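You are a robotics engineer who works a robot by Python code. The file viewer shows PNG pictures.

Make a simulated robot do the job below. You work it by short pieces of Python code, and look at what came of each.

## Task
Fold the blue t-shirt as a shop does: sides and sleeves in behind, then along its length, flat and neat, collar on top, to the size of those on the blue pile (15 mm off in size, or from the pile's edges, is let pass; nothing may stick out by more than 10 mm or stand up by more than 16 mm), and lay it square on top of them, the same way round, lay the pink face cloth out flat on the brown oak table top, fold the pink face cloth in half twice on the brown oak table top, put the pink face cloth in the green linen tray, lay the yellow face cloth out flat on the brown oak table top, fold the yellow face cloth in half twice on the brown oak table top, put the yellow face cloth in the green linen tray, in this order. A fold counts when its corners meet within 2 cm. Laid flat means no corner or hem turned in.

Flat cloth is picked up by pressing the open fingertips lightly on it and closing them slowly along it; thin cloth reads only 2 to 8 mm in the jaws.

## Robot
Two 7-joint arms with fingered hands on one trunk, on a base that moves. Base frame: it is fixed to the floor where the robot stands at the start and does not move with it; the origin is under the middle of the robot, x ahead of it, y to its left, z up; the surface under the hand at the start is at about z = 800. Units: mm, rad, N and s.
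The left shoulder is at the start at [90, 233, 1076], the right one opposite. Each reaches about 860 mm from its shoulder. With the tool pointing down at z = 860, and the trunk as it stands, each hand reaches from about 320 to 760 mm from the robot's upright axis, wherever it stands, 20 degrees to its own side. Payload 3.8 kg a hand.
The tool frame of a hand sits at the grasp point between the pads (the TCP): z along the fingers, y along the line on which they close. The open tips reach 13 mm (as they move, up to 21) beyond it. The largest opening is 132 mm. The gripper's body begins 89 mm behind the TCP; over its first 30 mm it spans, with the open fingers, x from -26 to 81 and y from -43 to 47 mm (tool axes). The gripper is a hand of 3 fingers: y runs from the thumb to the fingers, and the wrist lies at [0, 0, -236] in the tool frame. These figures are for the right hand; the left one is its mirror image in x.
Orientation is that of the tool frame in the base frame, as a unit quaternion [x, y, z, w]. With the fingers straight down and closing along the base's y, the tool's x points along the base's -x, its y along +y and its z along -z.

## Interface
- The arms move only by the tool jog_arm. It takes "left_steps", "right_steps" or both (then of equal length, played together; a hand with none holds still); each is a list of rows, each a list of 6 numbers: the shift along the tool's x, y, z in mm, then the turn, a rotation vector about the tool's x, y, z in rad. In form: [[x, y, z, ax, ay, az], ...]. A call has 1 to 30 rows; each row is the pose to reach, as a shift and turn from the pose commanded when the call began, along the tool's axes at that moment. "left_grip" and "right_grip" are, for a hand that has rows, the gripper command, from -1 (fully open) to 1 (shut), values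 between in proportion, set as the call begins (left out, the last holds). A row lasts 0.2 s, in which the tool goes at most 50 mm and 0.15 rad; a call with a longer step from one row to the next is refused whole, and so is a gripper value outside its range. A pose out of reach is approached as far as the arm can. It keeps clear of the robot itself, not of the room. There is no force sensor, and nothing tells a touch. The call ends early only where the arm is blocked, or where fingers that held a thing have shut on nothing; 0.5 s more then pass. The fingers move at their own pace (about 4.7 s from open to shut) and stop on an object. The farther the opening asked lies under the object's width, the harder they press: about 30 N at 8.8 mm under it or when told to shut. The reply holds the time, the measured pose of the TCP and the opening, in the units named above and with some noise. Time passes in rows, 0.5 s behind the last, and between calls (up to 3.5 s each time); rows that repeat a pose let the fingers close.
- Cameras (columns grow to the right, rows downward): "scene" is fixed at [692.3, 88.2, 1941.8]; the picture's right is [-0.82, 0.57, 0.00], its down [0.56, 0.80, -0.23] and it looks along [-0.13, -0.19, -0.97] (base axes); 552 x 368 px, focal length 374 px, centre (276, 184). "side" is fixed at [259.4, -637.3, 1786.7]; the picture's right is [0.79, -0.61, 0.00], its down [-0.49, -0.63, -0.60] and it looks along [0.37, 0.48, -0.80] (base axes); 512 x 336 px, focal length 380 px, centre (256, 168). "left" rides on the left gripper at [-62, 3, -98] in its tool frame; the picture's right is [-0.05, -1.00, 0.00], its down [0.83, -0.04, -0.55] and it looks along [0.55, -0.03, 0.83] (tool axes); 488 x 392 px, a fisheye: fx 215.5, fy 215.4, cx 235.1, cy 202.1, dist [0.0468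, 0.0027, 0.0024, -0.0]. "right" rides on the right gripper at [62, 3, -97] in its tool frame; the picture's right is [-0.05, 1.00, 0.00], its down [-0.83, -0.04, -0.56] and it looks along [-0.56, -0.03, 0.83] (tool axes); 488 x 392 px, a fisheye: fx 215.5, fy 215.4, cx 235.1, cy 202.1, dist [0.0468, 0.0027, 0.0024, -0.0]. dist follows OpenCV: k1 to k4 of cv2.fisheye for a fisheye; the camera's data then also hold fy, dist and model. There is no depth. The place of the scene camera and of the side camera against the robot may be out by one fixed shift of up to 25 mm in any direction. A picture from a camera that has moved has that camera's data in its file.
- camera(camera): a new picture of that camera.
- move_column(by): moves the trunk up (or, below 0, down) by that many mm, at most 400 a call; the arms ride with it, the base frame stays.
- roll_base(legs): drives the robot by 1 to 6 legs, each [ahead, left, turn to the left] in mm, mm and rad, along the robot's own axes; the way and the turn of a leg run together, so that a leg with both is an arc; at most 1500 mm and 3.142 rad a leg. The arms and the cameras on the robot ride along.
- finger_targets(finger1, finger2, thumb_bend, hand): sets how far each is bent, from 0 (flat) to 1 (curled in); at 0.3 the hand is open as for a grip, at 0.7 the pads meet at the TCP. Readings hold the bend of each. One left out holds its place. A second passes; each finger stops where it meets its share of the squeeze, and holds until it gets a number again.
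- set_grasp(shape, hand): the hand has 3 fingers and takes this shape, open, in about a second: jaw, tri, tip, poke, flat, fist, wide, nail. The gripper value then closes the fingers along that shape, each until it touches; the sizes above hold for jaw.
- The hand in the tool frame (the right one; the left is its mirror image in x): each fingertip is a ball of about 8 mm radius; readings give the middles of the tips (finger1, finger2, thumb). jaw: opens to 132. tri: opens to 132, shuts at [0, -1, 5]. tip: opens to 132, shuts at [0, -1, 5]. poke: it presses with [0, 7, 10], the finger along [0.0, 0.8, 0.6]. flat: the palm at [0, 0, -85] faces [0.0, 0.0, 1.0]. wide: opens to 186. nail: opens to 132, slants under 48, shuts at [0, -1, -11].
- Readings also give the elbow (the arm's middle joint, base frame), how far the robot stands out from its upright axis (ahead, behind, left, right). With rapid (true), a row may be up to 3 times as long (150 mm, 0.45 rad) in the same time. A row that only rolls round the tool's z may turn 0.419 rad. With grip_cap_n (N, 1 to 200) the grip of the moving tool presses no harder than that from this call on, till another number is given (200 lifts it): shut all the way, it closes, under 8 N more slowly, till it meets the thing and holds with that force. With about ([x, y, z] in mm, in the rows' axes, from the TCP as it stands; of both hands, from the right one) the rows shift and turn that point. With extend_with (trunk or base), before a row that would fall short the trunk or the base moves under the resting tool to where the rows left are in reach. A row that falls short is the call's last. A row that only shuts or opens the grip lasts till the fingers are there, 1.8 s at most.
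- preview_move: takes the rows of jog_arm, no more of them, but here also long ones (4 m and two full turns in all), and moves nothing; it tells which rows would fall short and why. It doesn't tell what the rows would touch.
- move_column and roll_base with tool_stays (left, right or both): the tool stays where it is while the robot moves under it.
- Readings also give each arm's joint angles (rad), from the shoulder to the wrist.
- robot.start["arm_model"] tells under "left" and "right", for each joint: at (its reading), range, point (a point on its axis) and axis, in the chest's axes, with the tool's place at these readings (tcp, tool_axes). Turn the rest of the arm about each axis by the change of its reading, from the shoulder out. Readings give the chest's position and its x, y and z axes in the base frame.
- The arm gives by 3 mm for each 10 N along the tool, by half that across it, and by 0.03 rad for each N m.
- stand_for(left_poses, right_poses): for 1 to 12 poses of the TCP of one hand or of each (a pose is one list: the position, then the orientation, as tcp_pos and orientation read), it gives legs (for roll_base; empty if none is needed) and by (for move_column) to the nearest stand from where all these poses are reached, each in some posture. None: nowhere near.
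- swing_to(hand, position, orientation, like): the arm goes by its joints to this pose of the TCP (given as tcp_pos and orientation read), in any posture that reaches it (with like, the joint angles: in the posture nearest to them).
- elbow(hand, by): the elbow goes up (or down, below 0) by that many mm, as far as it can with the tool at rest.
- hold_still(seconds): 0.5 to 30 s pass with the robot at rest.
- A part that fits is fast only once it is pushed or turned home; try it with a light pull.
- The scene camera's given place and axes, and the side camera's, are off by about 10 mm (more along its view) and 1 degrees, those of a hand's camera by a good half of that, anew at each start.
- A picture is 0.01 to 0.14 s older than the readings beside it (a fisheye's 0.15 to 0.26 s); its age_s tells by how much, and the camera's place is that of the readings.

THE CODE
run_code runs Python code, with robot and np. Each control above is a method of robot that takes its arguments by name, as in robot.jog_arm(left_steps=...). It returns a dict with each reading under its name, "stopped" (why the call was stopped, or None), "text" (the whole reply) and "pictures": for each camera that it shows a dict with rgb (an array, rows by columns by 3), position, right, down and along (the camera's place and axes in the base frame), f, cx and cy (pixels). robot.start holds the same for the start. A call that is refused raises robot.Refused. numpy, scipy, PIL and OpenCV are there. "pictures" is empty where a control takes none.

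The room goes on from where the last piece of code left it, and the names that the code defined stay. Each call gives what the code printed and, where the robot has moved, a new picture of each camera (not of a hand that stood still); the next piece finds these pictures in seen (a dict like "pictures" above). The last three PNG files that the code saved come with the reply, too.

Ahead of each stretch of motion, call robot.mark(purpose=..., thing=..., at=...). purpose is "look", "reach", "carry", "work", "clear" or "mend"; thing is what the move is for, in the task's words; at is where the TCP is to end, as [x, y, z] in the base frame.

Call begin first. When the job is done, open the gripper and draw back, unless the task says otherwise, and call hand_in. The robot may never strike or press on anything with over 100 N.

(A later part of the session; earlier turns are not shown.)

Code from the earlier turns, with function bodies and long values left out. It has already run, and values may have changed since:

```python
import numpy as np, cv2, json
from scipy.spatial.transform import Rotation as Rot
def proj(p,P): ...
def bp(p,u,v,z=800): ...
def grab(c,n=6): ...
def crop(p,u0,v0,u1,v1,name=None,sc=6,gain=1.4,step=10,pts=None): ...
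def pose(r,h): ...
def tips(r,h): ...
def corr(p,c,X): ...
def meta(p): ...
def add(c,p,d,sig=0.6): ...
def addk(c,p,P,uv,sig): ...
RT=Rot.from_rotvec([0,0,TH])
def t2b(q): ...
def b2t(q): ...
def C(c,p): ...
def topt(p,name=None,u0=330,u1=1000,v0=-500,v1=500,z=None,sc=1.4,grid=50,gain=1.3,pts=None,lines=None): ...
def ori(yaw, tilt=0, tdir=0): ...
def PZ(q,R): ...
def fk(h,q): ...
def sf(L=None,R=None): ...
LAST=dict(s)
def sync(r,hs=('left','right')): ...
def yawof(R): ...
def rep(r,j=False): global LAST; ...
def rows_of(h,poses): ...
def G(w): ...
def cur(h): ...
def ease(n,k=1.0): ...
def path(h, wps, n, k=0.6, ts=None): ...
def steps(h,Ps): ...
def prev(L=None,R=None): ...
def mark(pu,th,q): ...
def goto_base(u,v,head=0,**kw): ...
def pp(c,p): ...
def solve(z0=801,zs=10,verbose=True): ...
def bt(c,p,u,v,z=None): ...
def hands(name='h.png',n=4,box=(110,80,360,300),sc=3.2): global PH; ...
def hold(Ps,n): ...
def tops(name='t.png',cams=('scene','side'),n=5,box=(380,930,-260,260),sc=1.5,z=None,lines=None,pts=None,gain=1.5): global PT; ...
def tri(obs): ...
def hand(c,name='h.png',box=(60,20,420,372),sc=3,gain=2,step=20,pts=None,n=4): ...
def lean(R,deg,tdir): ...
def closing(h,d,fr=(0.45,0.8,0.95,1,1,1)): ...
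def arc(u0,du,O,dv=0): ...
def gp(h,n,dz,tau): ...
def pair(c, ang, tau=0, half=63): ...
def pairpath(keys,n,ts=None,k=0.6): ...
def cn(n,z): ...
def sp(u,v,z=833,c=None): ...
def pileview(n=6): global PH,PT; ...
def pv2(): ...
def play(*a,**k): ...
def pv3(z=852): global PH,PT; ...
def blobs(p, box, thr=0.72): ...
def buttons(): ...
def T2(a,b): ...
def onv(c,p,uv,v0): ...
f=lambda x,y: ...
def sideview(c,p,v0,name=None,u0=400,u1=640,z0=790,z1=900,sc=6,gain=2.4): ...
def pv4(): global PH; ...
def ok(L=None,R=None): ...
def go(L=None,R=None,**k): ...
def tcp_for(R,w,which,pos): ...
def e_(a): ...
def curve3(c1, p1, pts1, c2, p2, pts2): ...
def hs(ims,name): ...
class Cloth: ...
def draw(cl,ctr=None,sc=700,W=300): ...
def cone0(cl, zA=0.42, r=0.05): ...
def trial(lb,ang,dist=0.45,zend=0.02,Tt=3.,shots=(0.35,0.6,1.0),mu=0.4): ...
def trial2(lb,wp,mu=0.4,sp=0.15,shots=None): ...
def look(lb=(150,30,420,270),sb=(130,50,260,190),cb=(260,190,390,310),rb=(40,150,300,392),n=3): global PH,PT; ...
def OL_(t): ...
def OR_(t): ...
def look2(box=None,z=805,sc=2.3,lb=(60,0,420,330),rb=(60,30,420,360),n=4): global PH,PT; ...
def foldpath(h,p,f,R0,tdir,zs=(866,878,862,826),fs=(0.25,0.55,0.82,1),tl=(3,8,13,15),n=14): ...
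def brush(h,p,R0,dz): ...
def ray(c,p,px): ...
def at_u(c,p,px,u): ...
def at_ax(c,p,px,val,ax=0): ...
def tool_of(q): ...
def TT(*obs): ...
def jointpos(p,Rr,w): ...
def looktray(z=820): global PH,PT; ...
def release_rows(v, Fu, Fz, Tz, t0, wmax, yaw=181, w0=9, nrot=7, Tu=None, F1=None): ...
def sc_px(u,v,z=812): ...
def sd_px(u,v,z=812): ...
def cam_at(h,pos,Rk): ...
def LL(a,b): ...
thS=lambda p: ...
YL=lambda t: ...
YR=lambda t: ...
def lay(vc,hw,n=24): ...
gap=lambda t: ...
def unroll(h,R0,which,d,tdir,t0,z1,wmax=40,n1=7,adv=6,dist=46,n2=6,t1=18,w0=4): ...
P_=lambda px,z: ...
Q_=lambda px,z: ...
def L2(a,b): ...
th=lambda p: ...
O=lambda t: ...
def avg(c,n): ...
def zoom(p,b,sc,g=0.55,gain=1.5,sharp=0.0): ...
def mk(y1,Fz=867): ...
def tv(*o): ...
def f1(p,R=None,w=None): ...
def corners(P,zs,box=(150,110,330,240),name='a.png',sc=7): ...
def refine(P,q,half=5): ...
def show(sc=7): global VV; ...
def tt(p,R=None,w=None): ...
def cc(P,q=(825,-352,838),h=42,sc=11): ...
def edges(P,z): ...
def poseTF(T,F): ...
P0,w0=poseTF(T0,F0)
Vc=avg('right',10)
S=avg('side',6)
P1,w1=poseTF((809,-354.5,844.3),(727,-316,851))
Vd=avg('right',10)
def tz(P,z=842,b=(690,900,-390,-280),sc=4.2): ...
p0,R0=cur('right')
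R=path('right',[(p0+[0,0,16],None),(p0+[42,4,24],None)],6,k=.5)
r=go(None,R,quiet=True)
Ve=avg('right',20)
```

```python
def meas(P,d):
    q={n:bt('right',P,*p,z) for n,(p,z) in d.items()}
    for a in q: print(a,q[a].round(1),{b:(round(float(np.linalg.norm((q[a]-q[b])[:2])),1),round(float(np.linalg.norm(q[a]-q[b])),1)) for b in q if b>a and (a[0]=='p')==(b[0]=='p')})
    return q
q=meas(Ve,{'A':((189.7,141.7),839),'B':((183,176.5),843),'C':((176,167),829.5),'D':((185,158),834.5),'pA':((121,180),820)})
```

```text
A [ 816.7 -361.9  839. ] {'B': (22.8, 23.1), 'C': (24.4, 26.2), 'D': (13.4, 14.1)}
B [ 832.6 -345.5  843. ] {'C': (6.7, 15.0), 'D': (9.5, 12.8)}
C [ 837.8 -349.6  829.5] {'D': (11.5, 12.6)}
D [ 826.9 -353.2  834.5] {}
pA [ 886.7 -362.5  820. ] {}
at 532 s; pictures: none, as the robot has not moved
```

```python
def poseTF(T,F,roll=0):
    T=np.array(T,float);F=np.array(F,float); y=F-T; d=np.linalg.norm(y); y/=d
    x=np.cross(y,[0,0,-1.]); x/=np.linalg.norm(x); z=np.cross(x,y); a=np.radians(roll)
    x,z=x*np.cos(a)+z*np.sin(a),-x*np.sin(a)+z*np.cos(a)
    Rk=RT*Rot.from_matrix(np.array([x,y,z]).T); w=d-17
    return (tcp_for(Rk,w,'thumb',T),Rk),w
def tips(r=None):
    r=r or LAST; Rk=Rot.from_quat(r['right_orientation']); p=np.array(r['right_tcp_pos'])
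    return [b2t(p+Rk.apply(t)).round(1) for t in r['right_fingertips']]
P0,w0=poseTF((872,-339,828.5),(792,-338.6,847.7),18)
print(P0[0],w0,[(P0[0]+b2t(P0[1].apply(o))).round(1) for o in([12,w0/2+8,5],[-12,w0/2+8,5],[0,-w0/2-9,4],[0,0,-236],[62,3,-97])])
r=robot.stand_for(right_poses=[list(map(float,t2b(P0[0])))+list(map(float,P0[1].as_quat()))]); print(r['text'])
print([bt('right',Ve,*p,804).round(0) for p in((150,235),(175,270),(120,195))])
crop(Ve,60,130,280,320,'a.png',sc=5,gain=2.6,step=10);
```

```text
[ 832.4 -340.   841.9] 65.27271722752326 [array([ 790.9, -349.7,  843.2]), array([ 792.7, -326.9,  850.4]), array([ 872. , -339. ,  828.5]), array([ 884.4, -413.2, 1060.2]), array([ 846.1, -429. ,  913.7])]
legs: [[150.0, -75.0, 0.0], [0.0, 0.0, 0.262]]
by: 100.0
[array([ 918., -296.,  804.]), array([ 931., -237.,  804.]), array([ 910., -349.,  804.])]
at 532 s; pictures: scene, side, a.png
```

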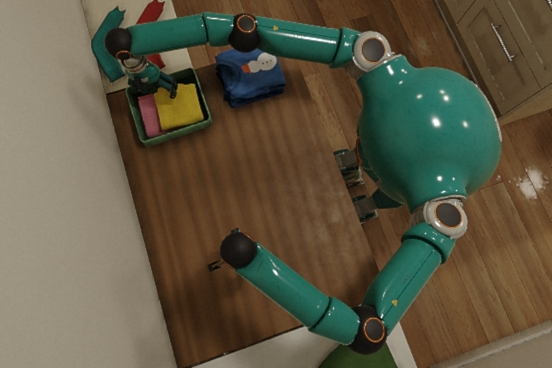

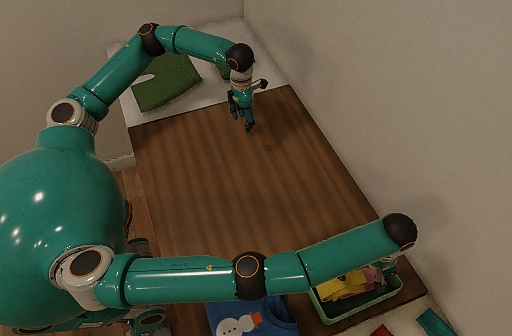

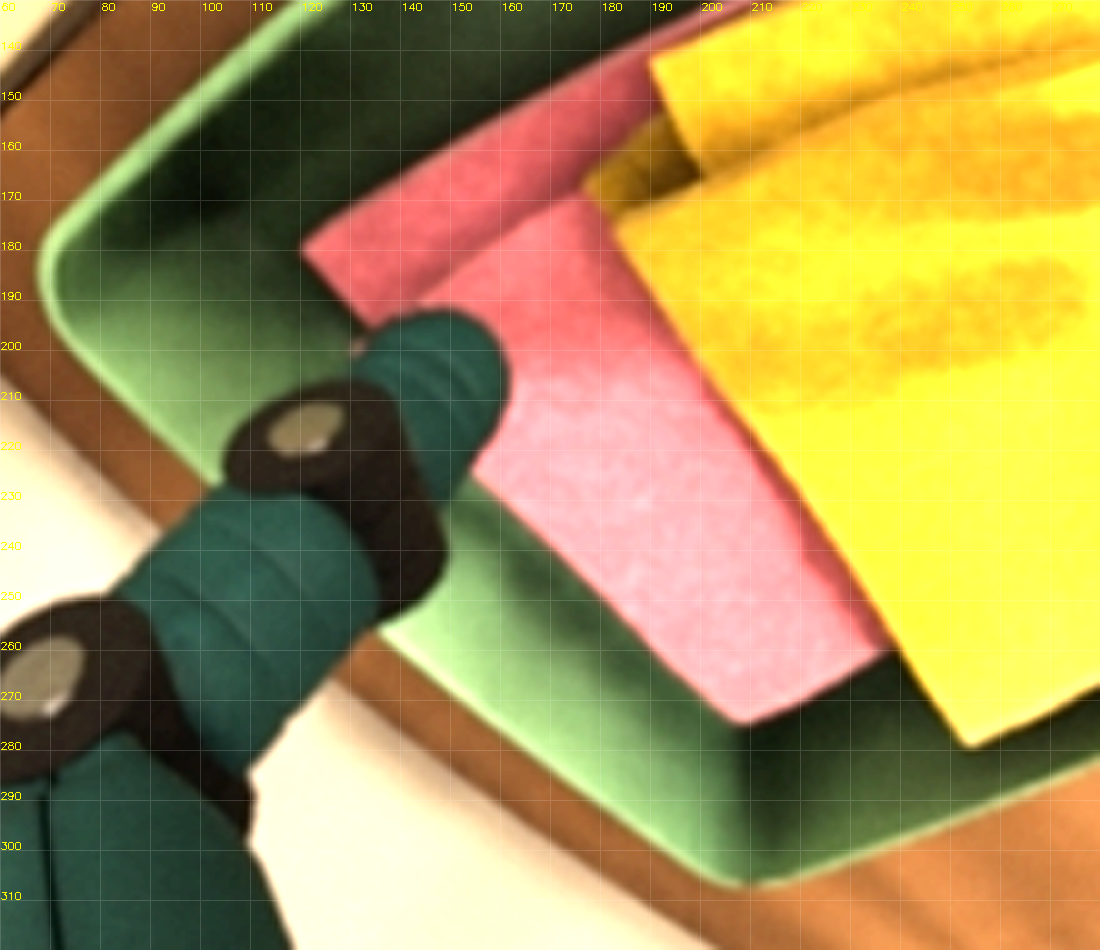

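```python
P0,w0=poseTF((861,-339,828.5),(792,-338.6,847.7),18); print(P0[0],w0)
for b in((188,62),(188,0),(188,-50),(200,-50),(188,-100)):
    d=np.array([138.2-b[0],62.1-b[1],0])
    R=path('right',[(P0[0]+d+[0,0,30],P0[1]),(P0[0]+d,P0[1])],14)
    t=robot.preview_move(right_steps=rows_of('right',[(t2b(p),q) for p,q in R]))['text']; print(b,t[:170].replace('\n',' '))
```

```text
[ 827.  -340.   841.9] 54.62262212457739
(188, 62) right hand would fall short: row 8, 9, 10, 11, 12, 13, 14 (row 8: joint 7 at its end (1 is at the shoulder); short by 3.0 mm and 0.105 rad; no clear posture reaches the l
(188, 0) right hand would fall short: row 10, 11, 12, 13, 14 (row 10: joint 6, 7 at its end (1 is at the shoulder); short by 1.0 mm and 0.052 rad; another posture of the arm reach
(188, -50) every row is in reach right fingertips at the last pose, as now bent (base frame): [[639.0, -429.0, 846.0], [647.0, -407.0, 853.0], [727.0, -443.0, 826.0]]
(200, -50) every row is in reach right fingertips at the last pose, as now bent (base frame): [[627.0, -426.0, 846.0], [636.0, -404.0, 853.0], [715.0, -439.0, 826.0]]
(188, -100) every row is in reach right fingertips at the last pose, as now bent (base frame): [[653.0, -381.0, 846.0], [661.0, -359.0, 853.0], [740.0, -395.0, 826.0]]
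at 532 s; pictures: scene, side
```

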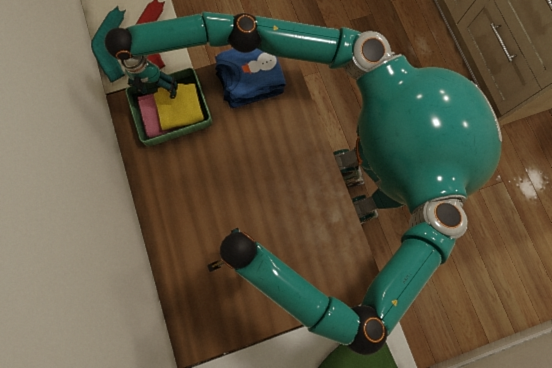

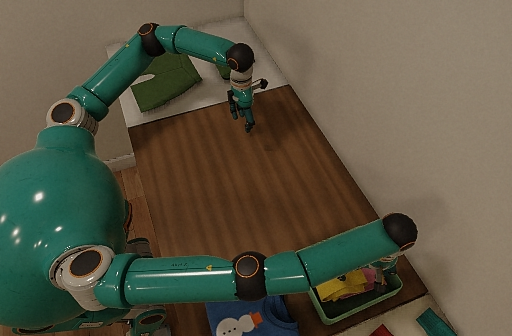

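```python
mark('mend','yellow face cloth corners',P0[0])
r=goto_base(184,-80,tool_stays='right'); print(r['stopped'])
R=path('right',[(P0[0]+[0,0,22],P0[1]),P0],11,k=.45,ts=(0,7,11))
print(steps('right',R),ok(None,R))
```

```text
left uvz [747.6  74.1 930.2] err [0. 0. 0.] rot err 0.000 yaw 95.2 w 47.3 tips y [ 32.6  32.4 -33.2] z [4.2 4.5 3.9]
   q [2.3, 1.09, -1.37, 1.53, -1.28, 1.71, -0.51] elbow [ 557.9  300.4 1118. ]
right uvz [ 809.3 -332.   875.1] err [0. 0. 0.] rot err 0.000 yaw 154.7 w 71.8 tips y [ 44.1  43.7 -46.6] z [4.6 5.  3.4]
   q [2.15, 1.11, -1.38, 1.2, 1.81, -1.69, -2.12] elbow [ 560.2 -477.8 1079.9]
t 535.6 base [185.1 -84.4] head -0.0 chest [ 240.1  -81.7 1013.6]
None
(np.float64(5.713045350276616), 0.10814143061631667) True
at 536 s; pictures: scene, left, side
```

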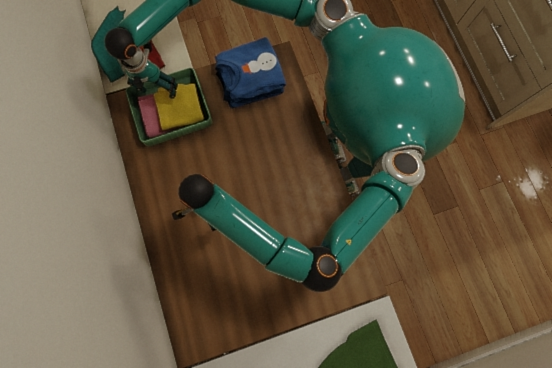

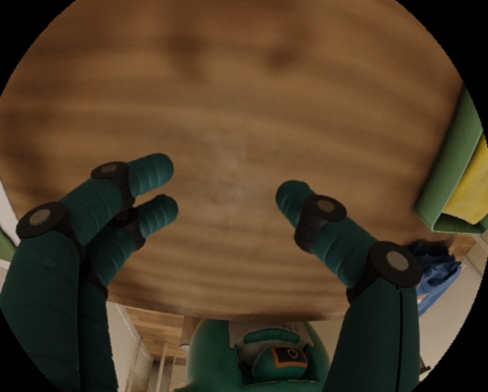

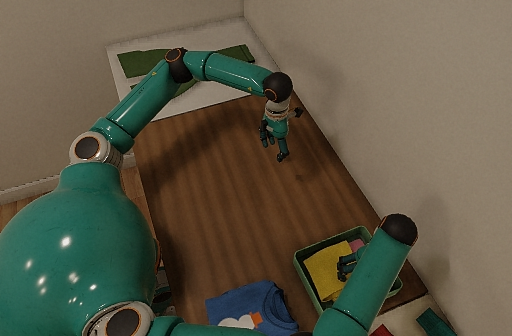

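```python
Vf=avg('right',12)
R=path('right',[(P0[0]+[0,0,20],P0[1])],8,k=.45)
r=go(None,R,wr=w0); print(tips(r),r['right_joint angles'])
Vg=avg('right',16); print(b2t(Vf['position']),b2t(Vg['position']))
def ccp(P,q,h=45,sc=10):
    c=proj(C('right',P),t2b(np.array([828,-352,836.]))).astype(int)
    return crop(P,c[0]-h,c[1]-h,c[0]+h,c[1]+h,None,sc=sc,gain=2.2,step=10,pts=[proj(C('right',P),t2b(v)) for v in q.values()])
hs([ccp(Vf,q),ccp(Vg,q)],'a.png')
```

```text
left uvz [747.7  73.9 930.2] err [ 0.1 -0.3  0. ] rot err 0.002 yaw 95.2 w 47.3 tips y [ 32.6  32.4 -33.2] z [4.2 4.5 3.9]
right uvz [ 826.3 -339.7  862. ] err [-0.7  0.3  0.1] rot err 0.003 yaw 179.8 w 54.3 tips y [ 34.3  35.9 -35.6] z [4.8 4.4 3.5]
t 537.6 base [185.1 -84.5] head -0.0 chest [ 240.1  -81.9 1013.6]
[array([ 791. , -349.1,  863.3]), array([ 791.6, -326.5,  871.2]), array([ 859.8, -338.1,  849.5])] [2.073, 0.916, -1.272, 0.606, 1.951, -1.868, -2.866]
[ 785.5 -390.7  971.9] [ 841.6 -429.6  933. ]
at 538 s; pictures: scene, right, side, a.png
```

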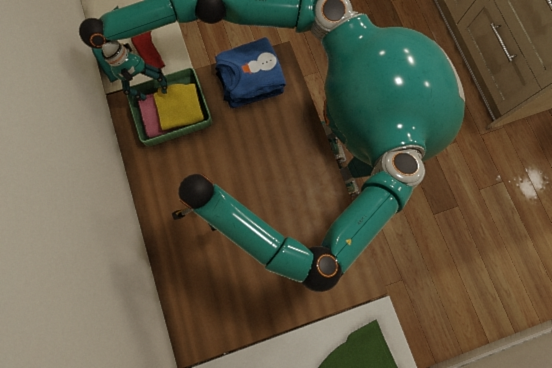

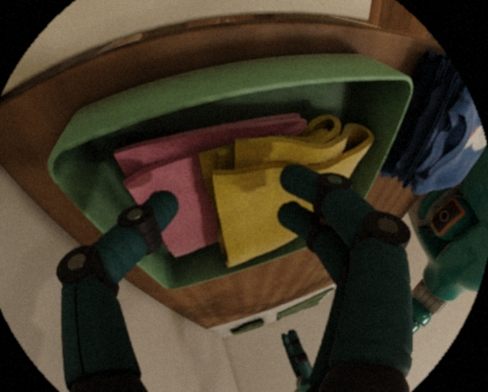

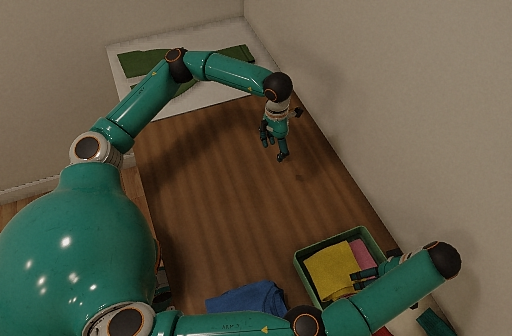

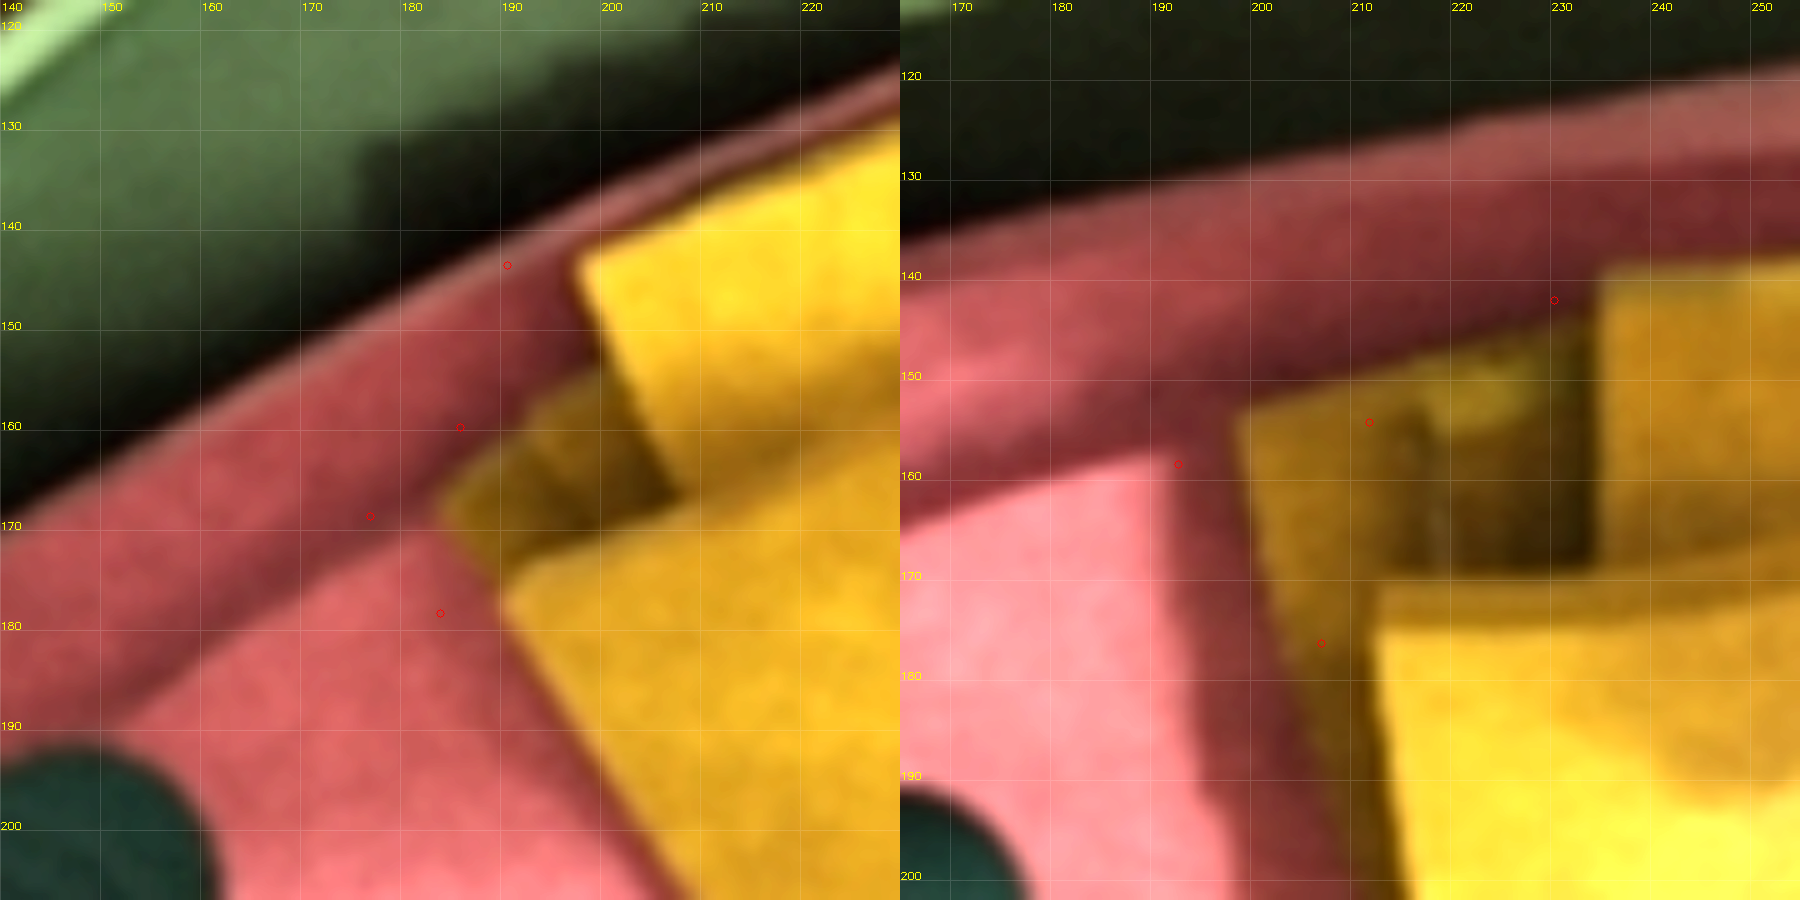

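```python
q2={}
for n,a,b in(('A',(197.5,142.5),(234.5,141)),('B',(190.3,177),(212.5,174.5)),('C',(184,167),(198.5,154.5)),('D',(193,158.5),(217.5,150))):
    q2[n]=tv((Vf,a),(Vg,b)); print(n,q2[n].round(1),(q2[n]-q[n]).round(1))
hs([topt(C('right',Vg),None,760,900,-385,-300,z=z,sc=6,grid=10,gain=2) for z in(826,842)]+[topt(C('right',Vf),None,760,900,-385,-300,z=842,sc=6,grid=10,gain=2)],'a.png')
```

```text
A [ 813.6 -359.4  835.6] [-3.1  2.5 -3.4]
B [ 829.3 -343.3  840.6] [-3.3  2.2 -2.4]
C [ 834.2 -346.9  824.4] [-3.6  2.8 -5.1]
D [ 823.2 -350.7  829.7] [-3.7  2.5 -4.8]
at 538 s; pictures: a.png
```

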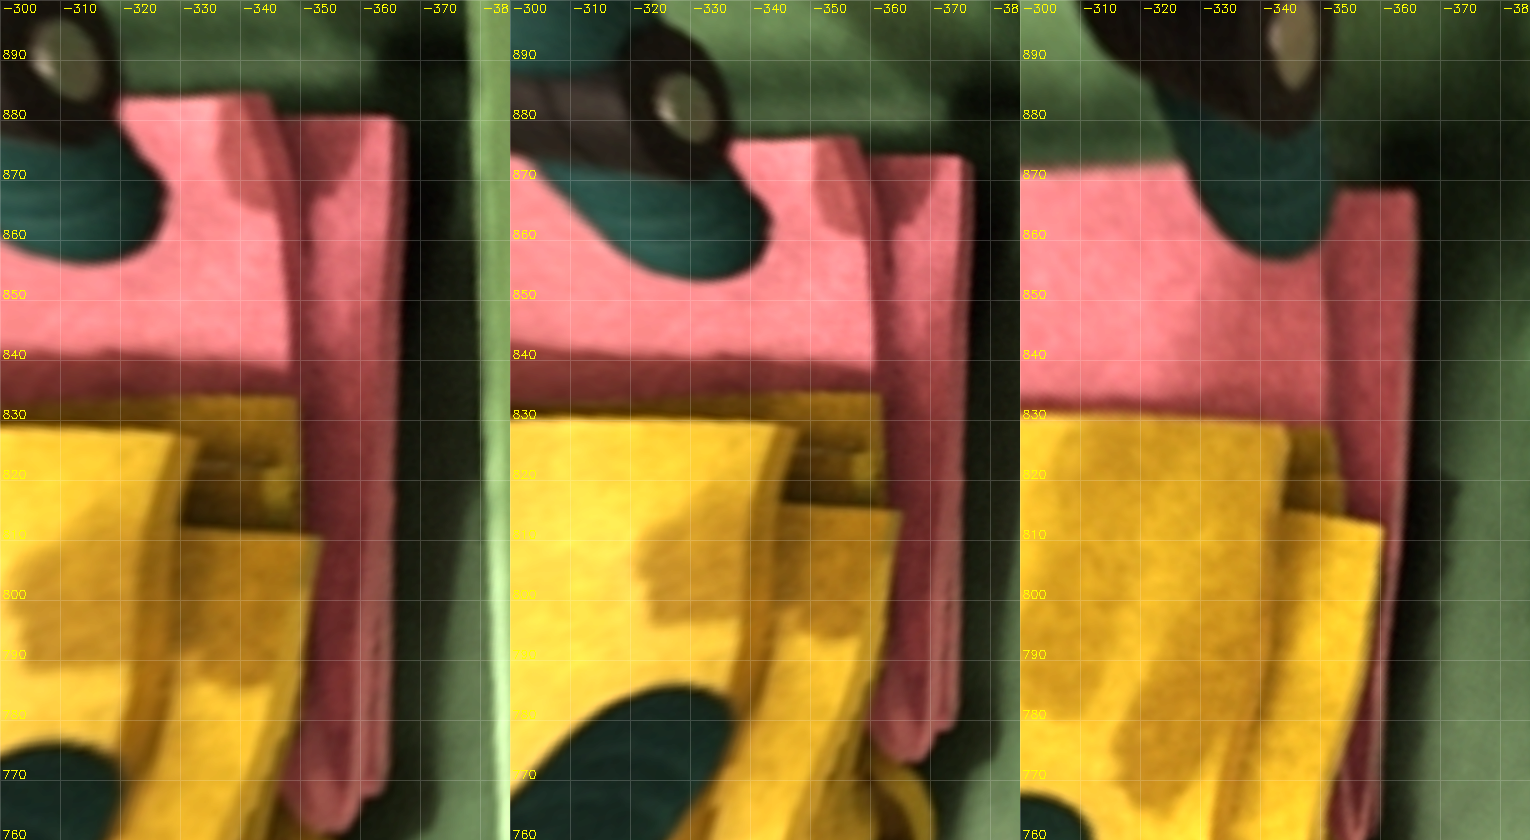

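```python
P1=(P0[0]+np.array([-2.6,2.0,-1.8]),P0[1])
R=path('right',[P1],5,k=.7)
r=go(None,R); print(tips(r),r['right_bend'])
Vh=avg('right',12)
def t2(P): return topt(C('right',P),None,760,900,-385,-300,z=836,sc=6,grid=10,gain=2)
hs([crop(Vh,100,100,350,260,None,sc=5,gain=2.2,step=10),t2(Vh)],'a.png')
```

```text
left uvz [747.5  73.7 930.3] err [-0.1 -0.4  0.1] rot err 0.002 yaw 95.2 w 47.3 tips y [ 32.6  32.4 -33.2] z [4.2 4.5 3.9]
right uvz [ 824.5 -338.6  840.6] err [ 0.1 -0.5  0.5] rot err 0.002 yaw 179.6 w 54.5 tips y [ 34.3  35.9 -35.6] z [4.8 4.4 3.5]
t 538.8 base [185.1 -84.5] head -0.0 chest [ 239.9  -82.  1013.6]
[array([ 789.2, -347.9,  841.9]), array([ 789.9, -325.3,  849.8]), array([ 858. , -337.1,  828.1])] [0.53, 0.54, 0.54]
at 539 s; pictures: scene, right, side, a.png
```

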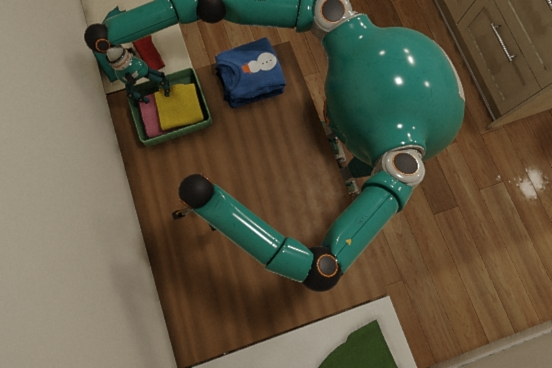

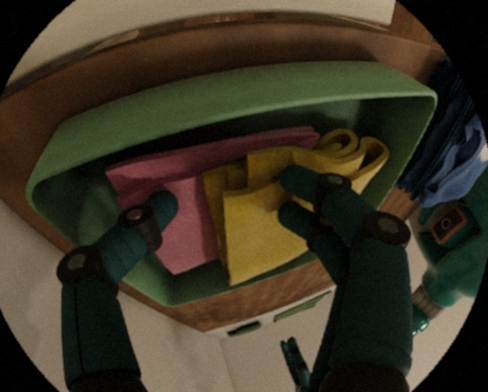

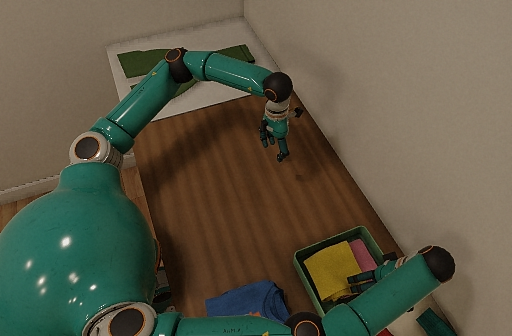

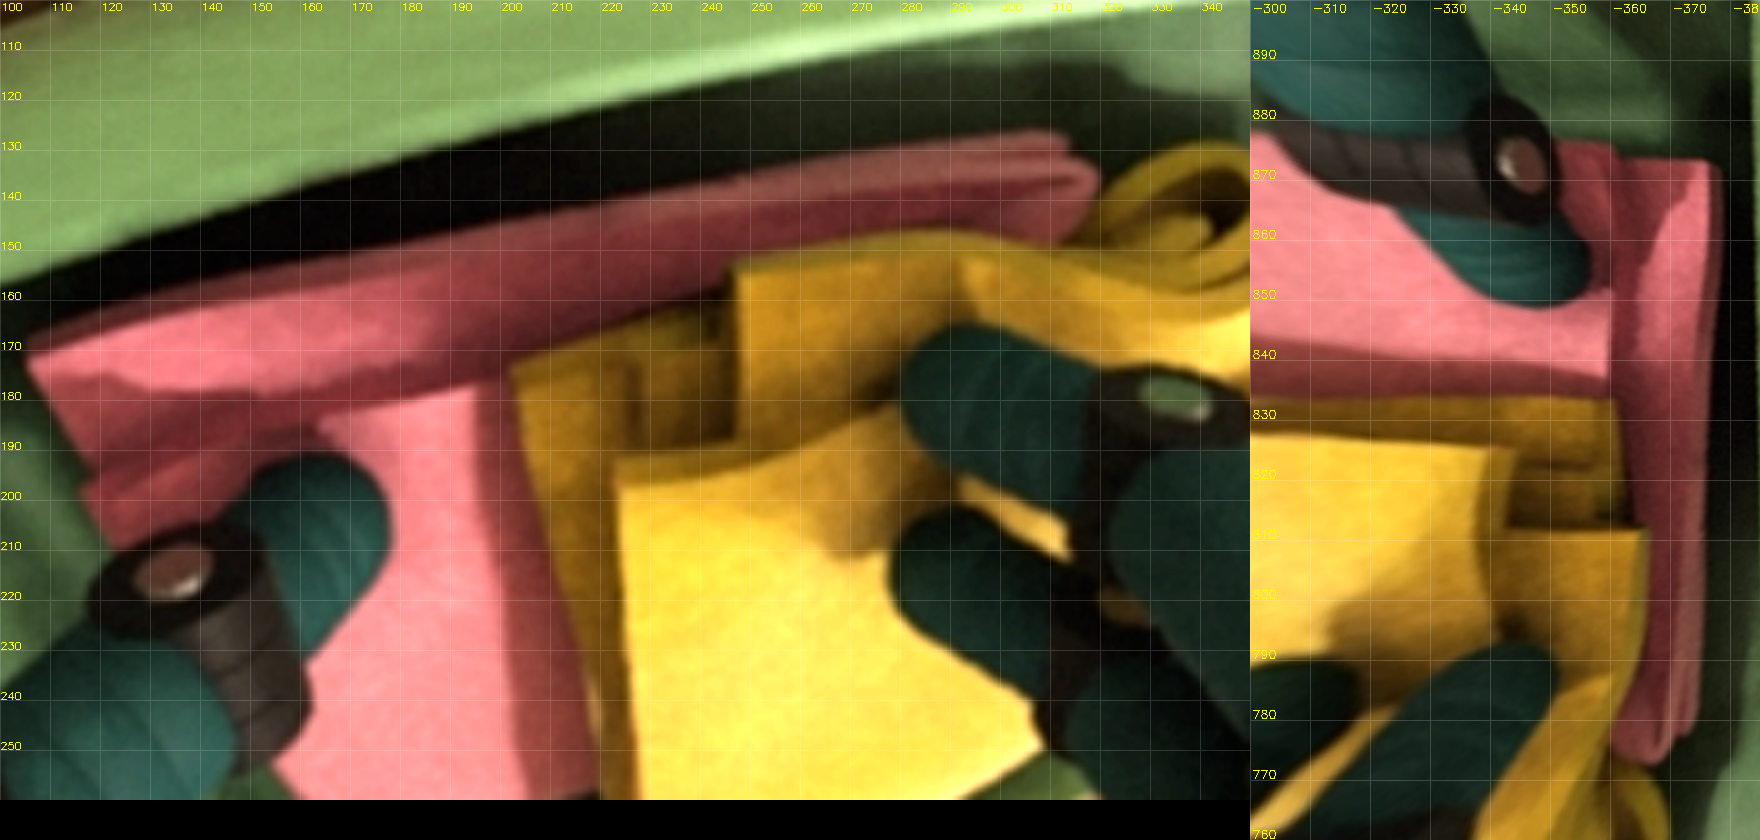

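```python
p0,R0=cur('right'); piv=np.array([789.5,-337,846.]); dR=Rot.from_rotvec(t2b(np.array([0,1.,0]))*np.radians(1.7))
pn=piv+b2t(dR.apply(t2b(p0-piv)))
r=go(None,[(pn,dR*R0)],quiet=True); print(tips(r))
r=robot.finger_targets(finger1=0.57,hand='right'); LAST=r; print(tips(r),r['right_bend'],r['right_fingertips'])
Vi=avg('right',12)
hs([crop(Vi,100,100,350,260,None,sc=5,gain=2.2,step=10),t2(Vi)],'a.png')
```

```text
[array([ 788.7, -347.8,  841.6]), array([ 789.6, -325.2,  849.5]), array([ 857.1, -336.8,  825.9])]
[array([ 791.4, -348.3,  840.1]), array([ 789.5, -325.2,  849.3]), array([ 857. , -336.9,  825.8])] [0.55, 0.54, 0.53] [[12.2, 31.2, 5.1], [-12.3, 35.9, 4.4], [-0.7, -35.6, 3.5]]
at 540 s; pictures: scene, side, a.png
```

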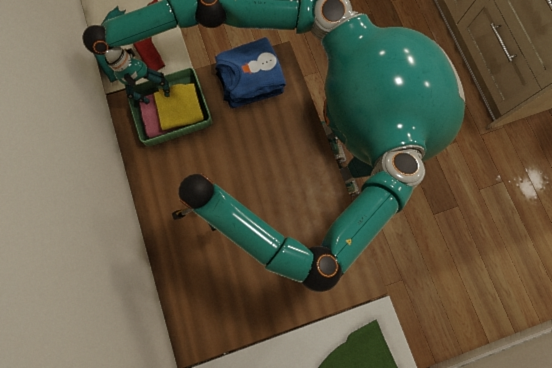

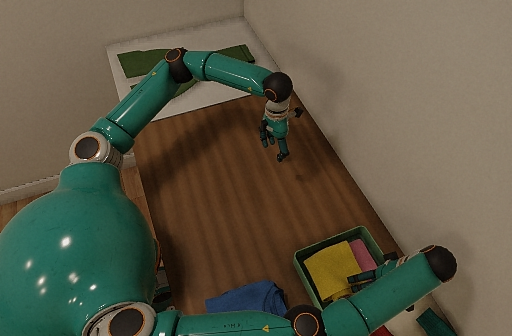

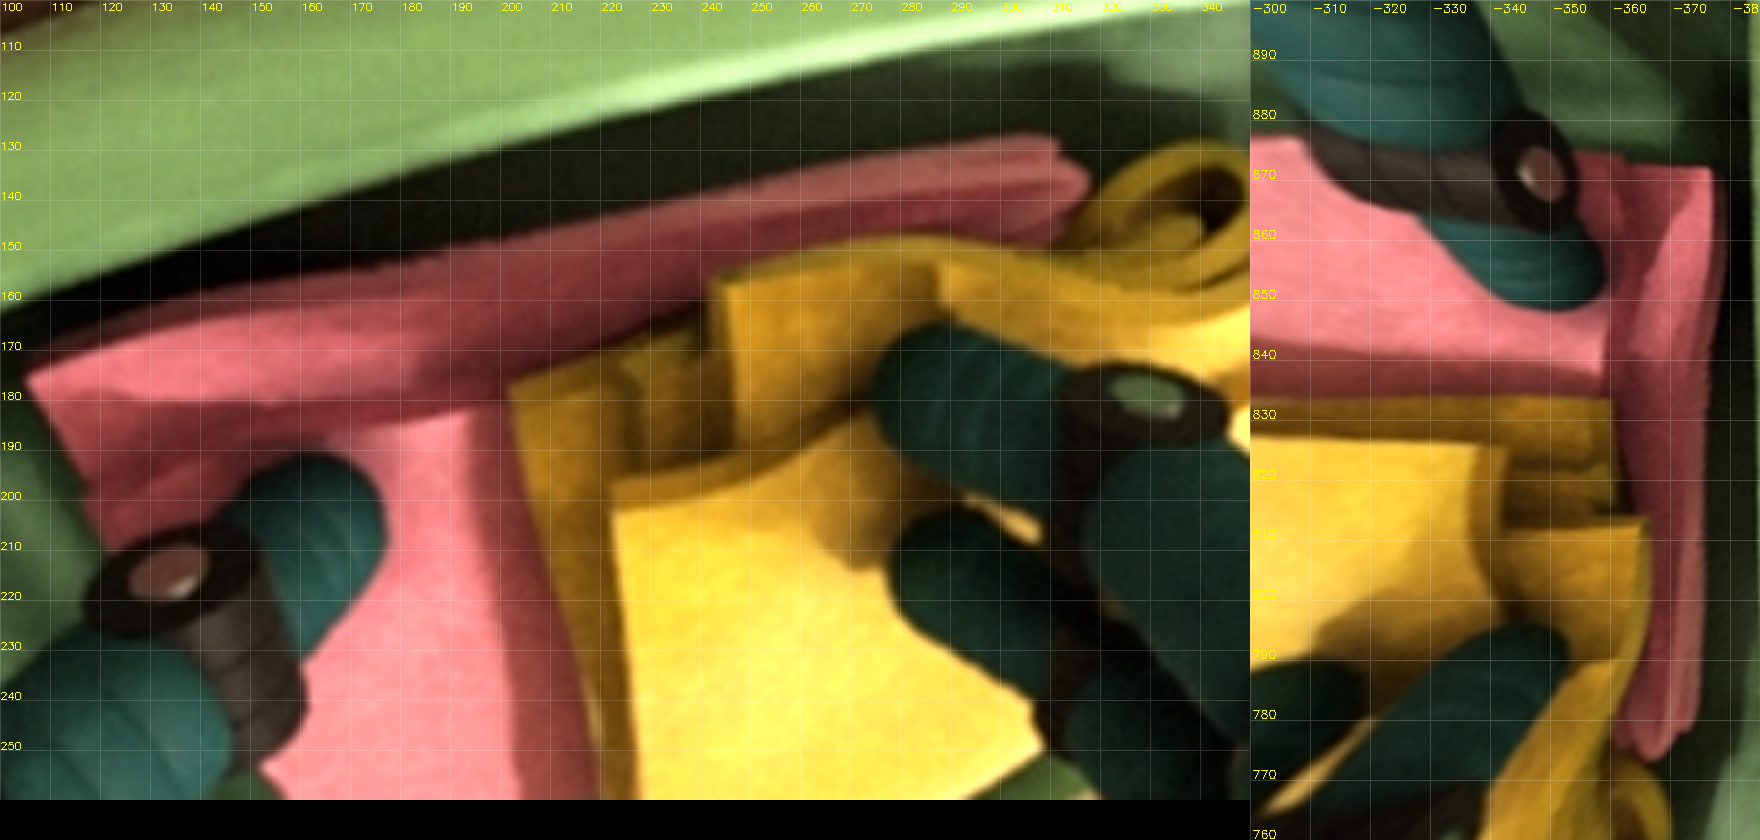

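```python
r=robot.finger_targets(finger1=0.595,hand='right'); LAST=r; print(tips(r),r['right_bend'],r['right_fingertips'])
Vj=avg('right',12)
hs([crop(Vj,100,100,350,260,None,sc=5,gain=2.2,step=10),t2(Vj)],'a.png')
```

```text
[array([ 794.3, -348.3,  839.5]), array([ 789.5, -325.3,  849.3]), array([ 857. , -337. ,  825.8])] [0.58, 0.54, 0.53] [[12.0, 28.3, 4.9], [-12.3, 35.9, 4.4], [-0.7, -35.6, 3.5]]
at 541 s; pictures: scene, right, side, a.png
```

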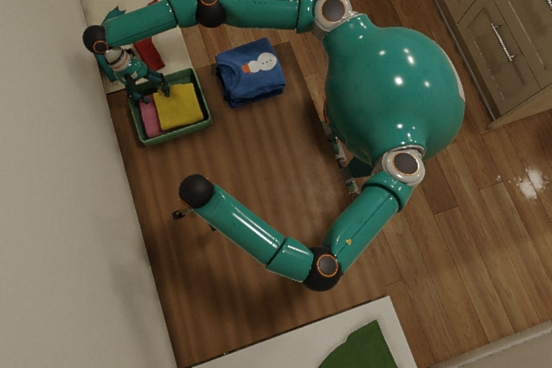

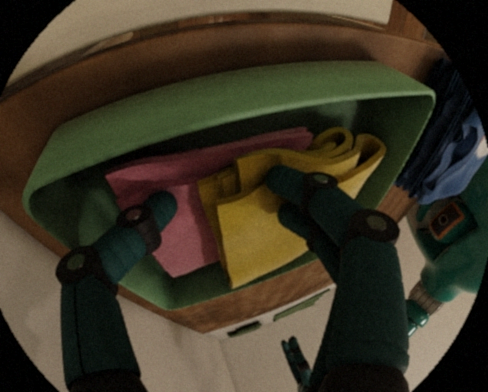

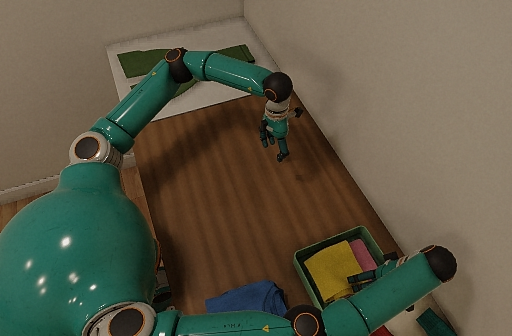

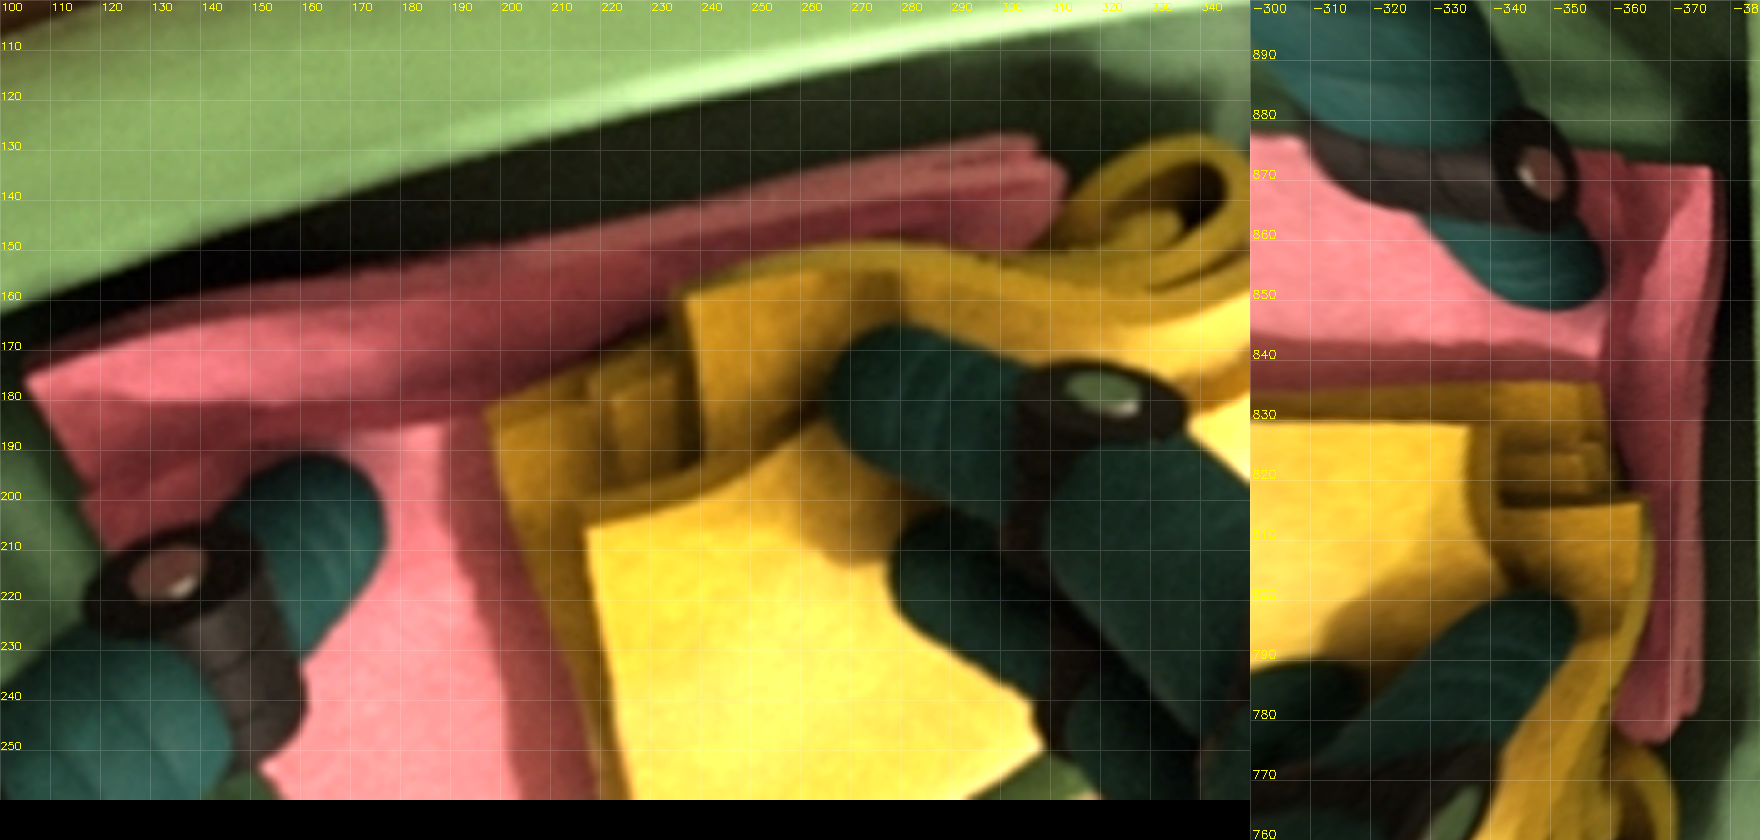

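```python
def rot_about(piv,axis,deg):
    p0,R0=cur('right'); piv=np.array(piv,float); dR=Rot.from_rotvec(t2b(np.array(axis,float))*np.radians(deg))
    return (piv+b2t(dR.apply(t2b(p0-piv))),dR*R0)
P=rot_about((857,-337,826),(0,1,0),2.8)
r=go(None,[P,P],quiet=True); print(tips(r),r['right_bend'])
Vk=avg('right',12)
hs([crop(Vk,100,100,350,260,None,sc=5,gain=2.2,step=10),t2(Vk)],'a.png')
```

```text
[array([ 795.8, -347.9,  842.9]), array([ 790.4, -324.8,  853. ]), array([ 857. , -337.1,  824.4])] [0.59, 0.54, 0.53]
at 542 s; pictures: scene, right, side, a.png
```

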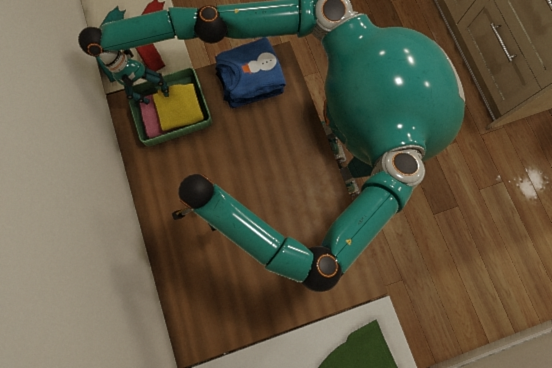

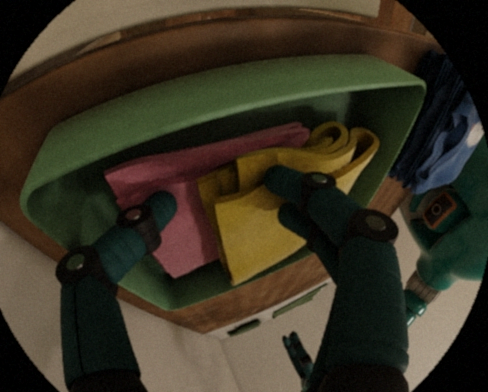

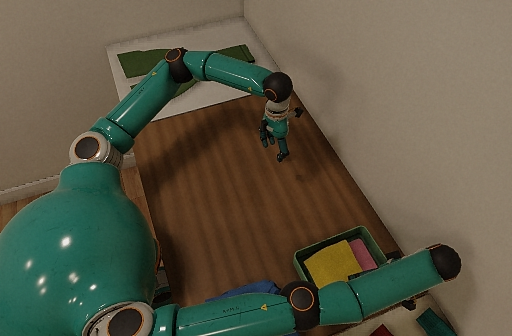

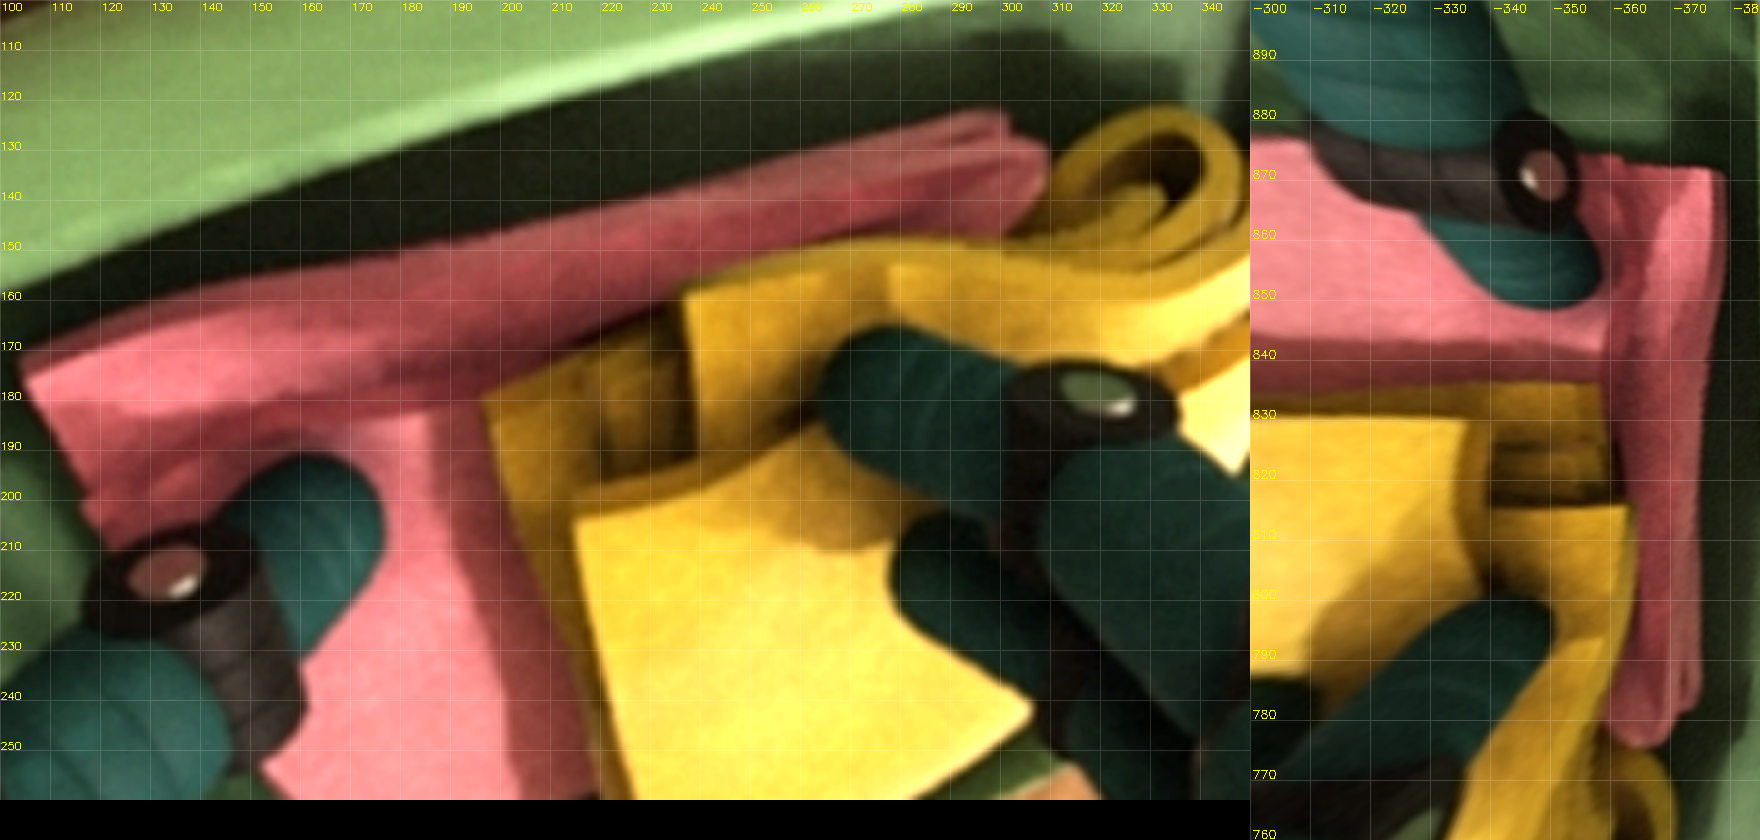

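```python
P=rot_about((857,-337,826),(0,0,1),3.6)
P=(P[0]+np.array([0,0,0.7]),P[1])
r=go(None,[P,P],quiet=True); print(tips(r),r['right_bend'])
r=robot.finger_targets(finger1=0.625,hand='right'); LAST=r; print(tips(r),r['right_bend'])
Vl=avg('right',12)
hs([crop(Vl,100,100,350,260,None,sc=5,gain=2.2,step=10),t2(Vl)],'a.png')
```

```text
right hand would fall short: row 1 (row 1: joint 6, 7 at its end (1 is at the shoulder); short by 2.0 mm and 0.052 rad; the last pose is in reach with the trunk moved by -50.0 mm; with extend_with the robot looks for a place from which the rows are in reach)
right fingertips at the last pose, as now bent (base frame): [[670.0, -557.0, 843.0], [671.0, -533.0, 853.0], [733.0, -559.0, 825.0]]
Traceback (most recent call last):
  File "code293", line 3, in <module>
    r=go(None,[P,P],quiet=True); print(tips(r),r['right_bend'])
  File "code99", line 14, in go
    raise RuntimeError('out of reach')
RuntimeError: out of reach
at 542 s; pictures: scene, side
```

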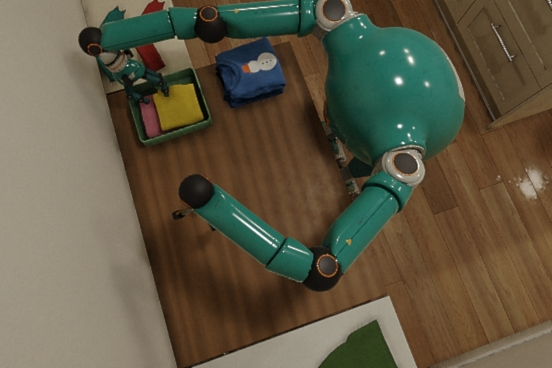

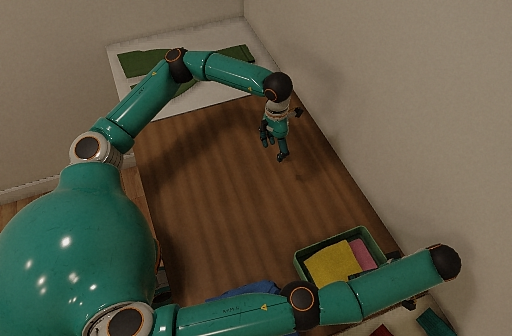

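```python
p0,R0=cur('right')
r=go(None,[(p0+[0,0,6],R0),(p0+[-1,0,11],R0)],quiet=True)
P2,w2=poseTF((857,-343,826),(786,-340.3,849.2),18); print(w2)
R=path('right',[(P2[0]+[0,0,10],P2[1])],3)
r=go(None,R,wr=w2); print(tips(r),r['right_bend'],r['right_joint angles'])
Vm=avg('right',12)
hs([crop(Vm,100,100,350,260,None,sc=5,gain=2.2,step=10),t2(Vm)],'a.png')
```

```text
57.743093326407106
left uvz [747.7  74.  930.2] err [ 0.2 -0.2  0. ] rot err 0.000 yaw 95.2 w 47.3 tips y [ 32.6  32.4 -33.2] z [4.2 4.5 3.9]
right uvz [ 822.  -343.2  851.8] err [-0.2 -0.3  0.4] rot err 0.004 yaw 177.8 w 57.0 tips y [ 36.3  37.  -36.6] z [4.8 5.  4.5]
t 543.8 base [185.1 -84.5] head -0.0 chest [ 240.3  -81.9 1012.6]
[array([ 784.6, -351.5,  855.4]), array([ 787.1, -328.3,  862.6]), array([ 855.4, -343.4,  836.1])] [0.53, 0.53, 0.53] [2.033, 0.888, -1.175, 0.555, 1.874, -1.918, -2.845]
at 544 s; pictures: scene, right, side, a.png
```

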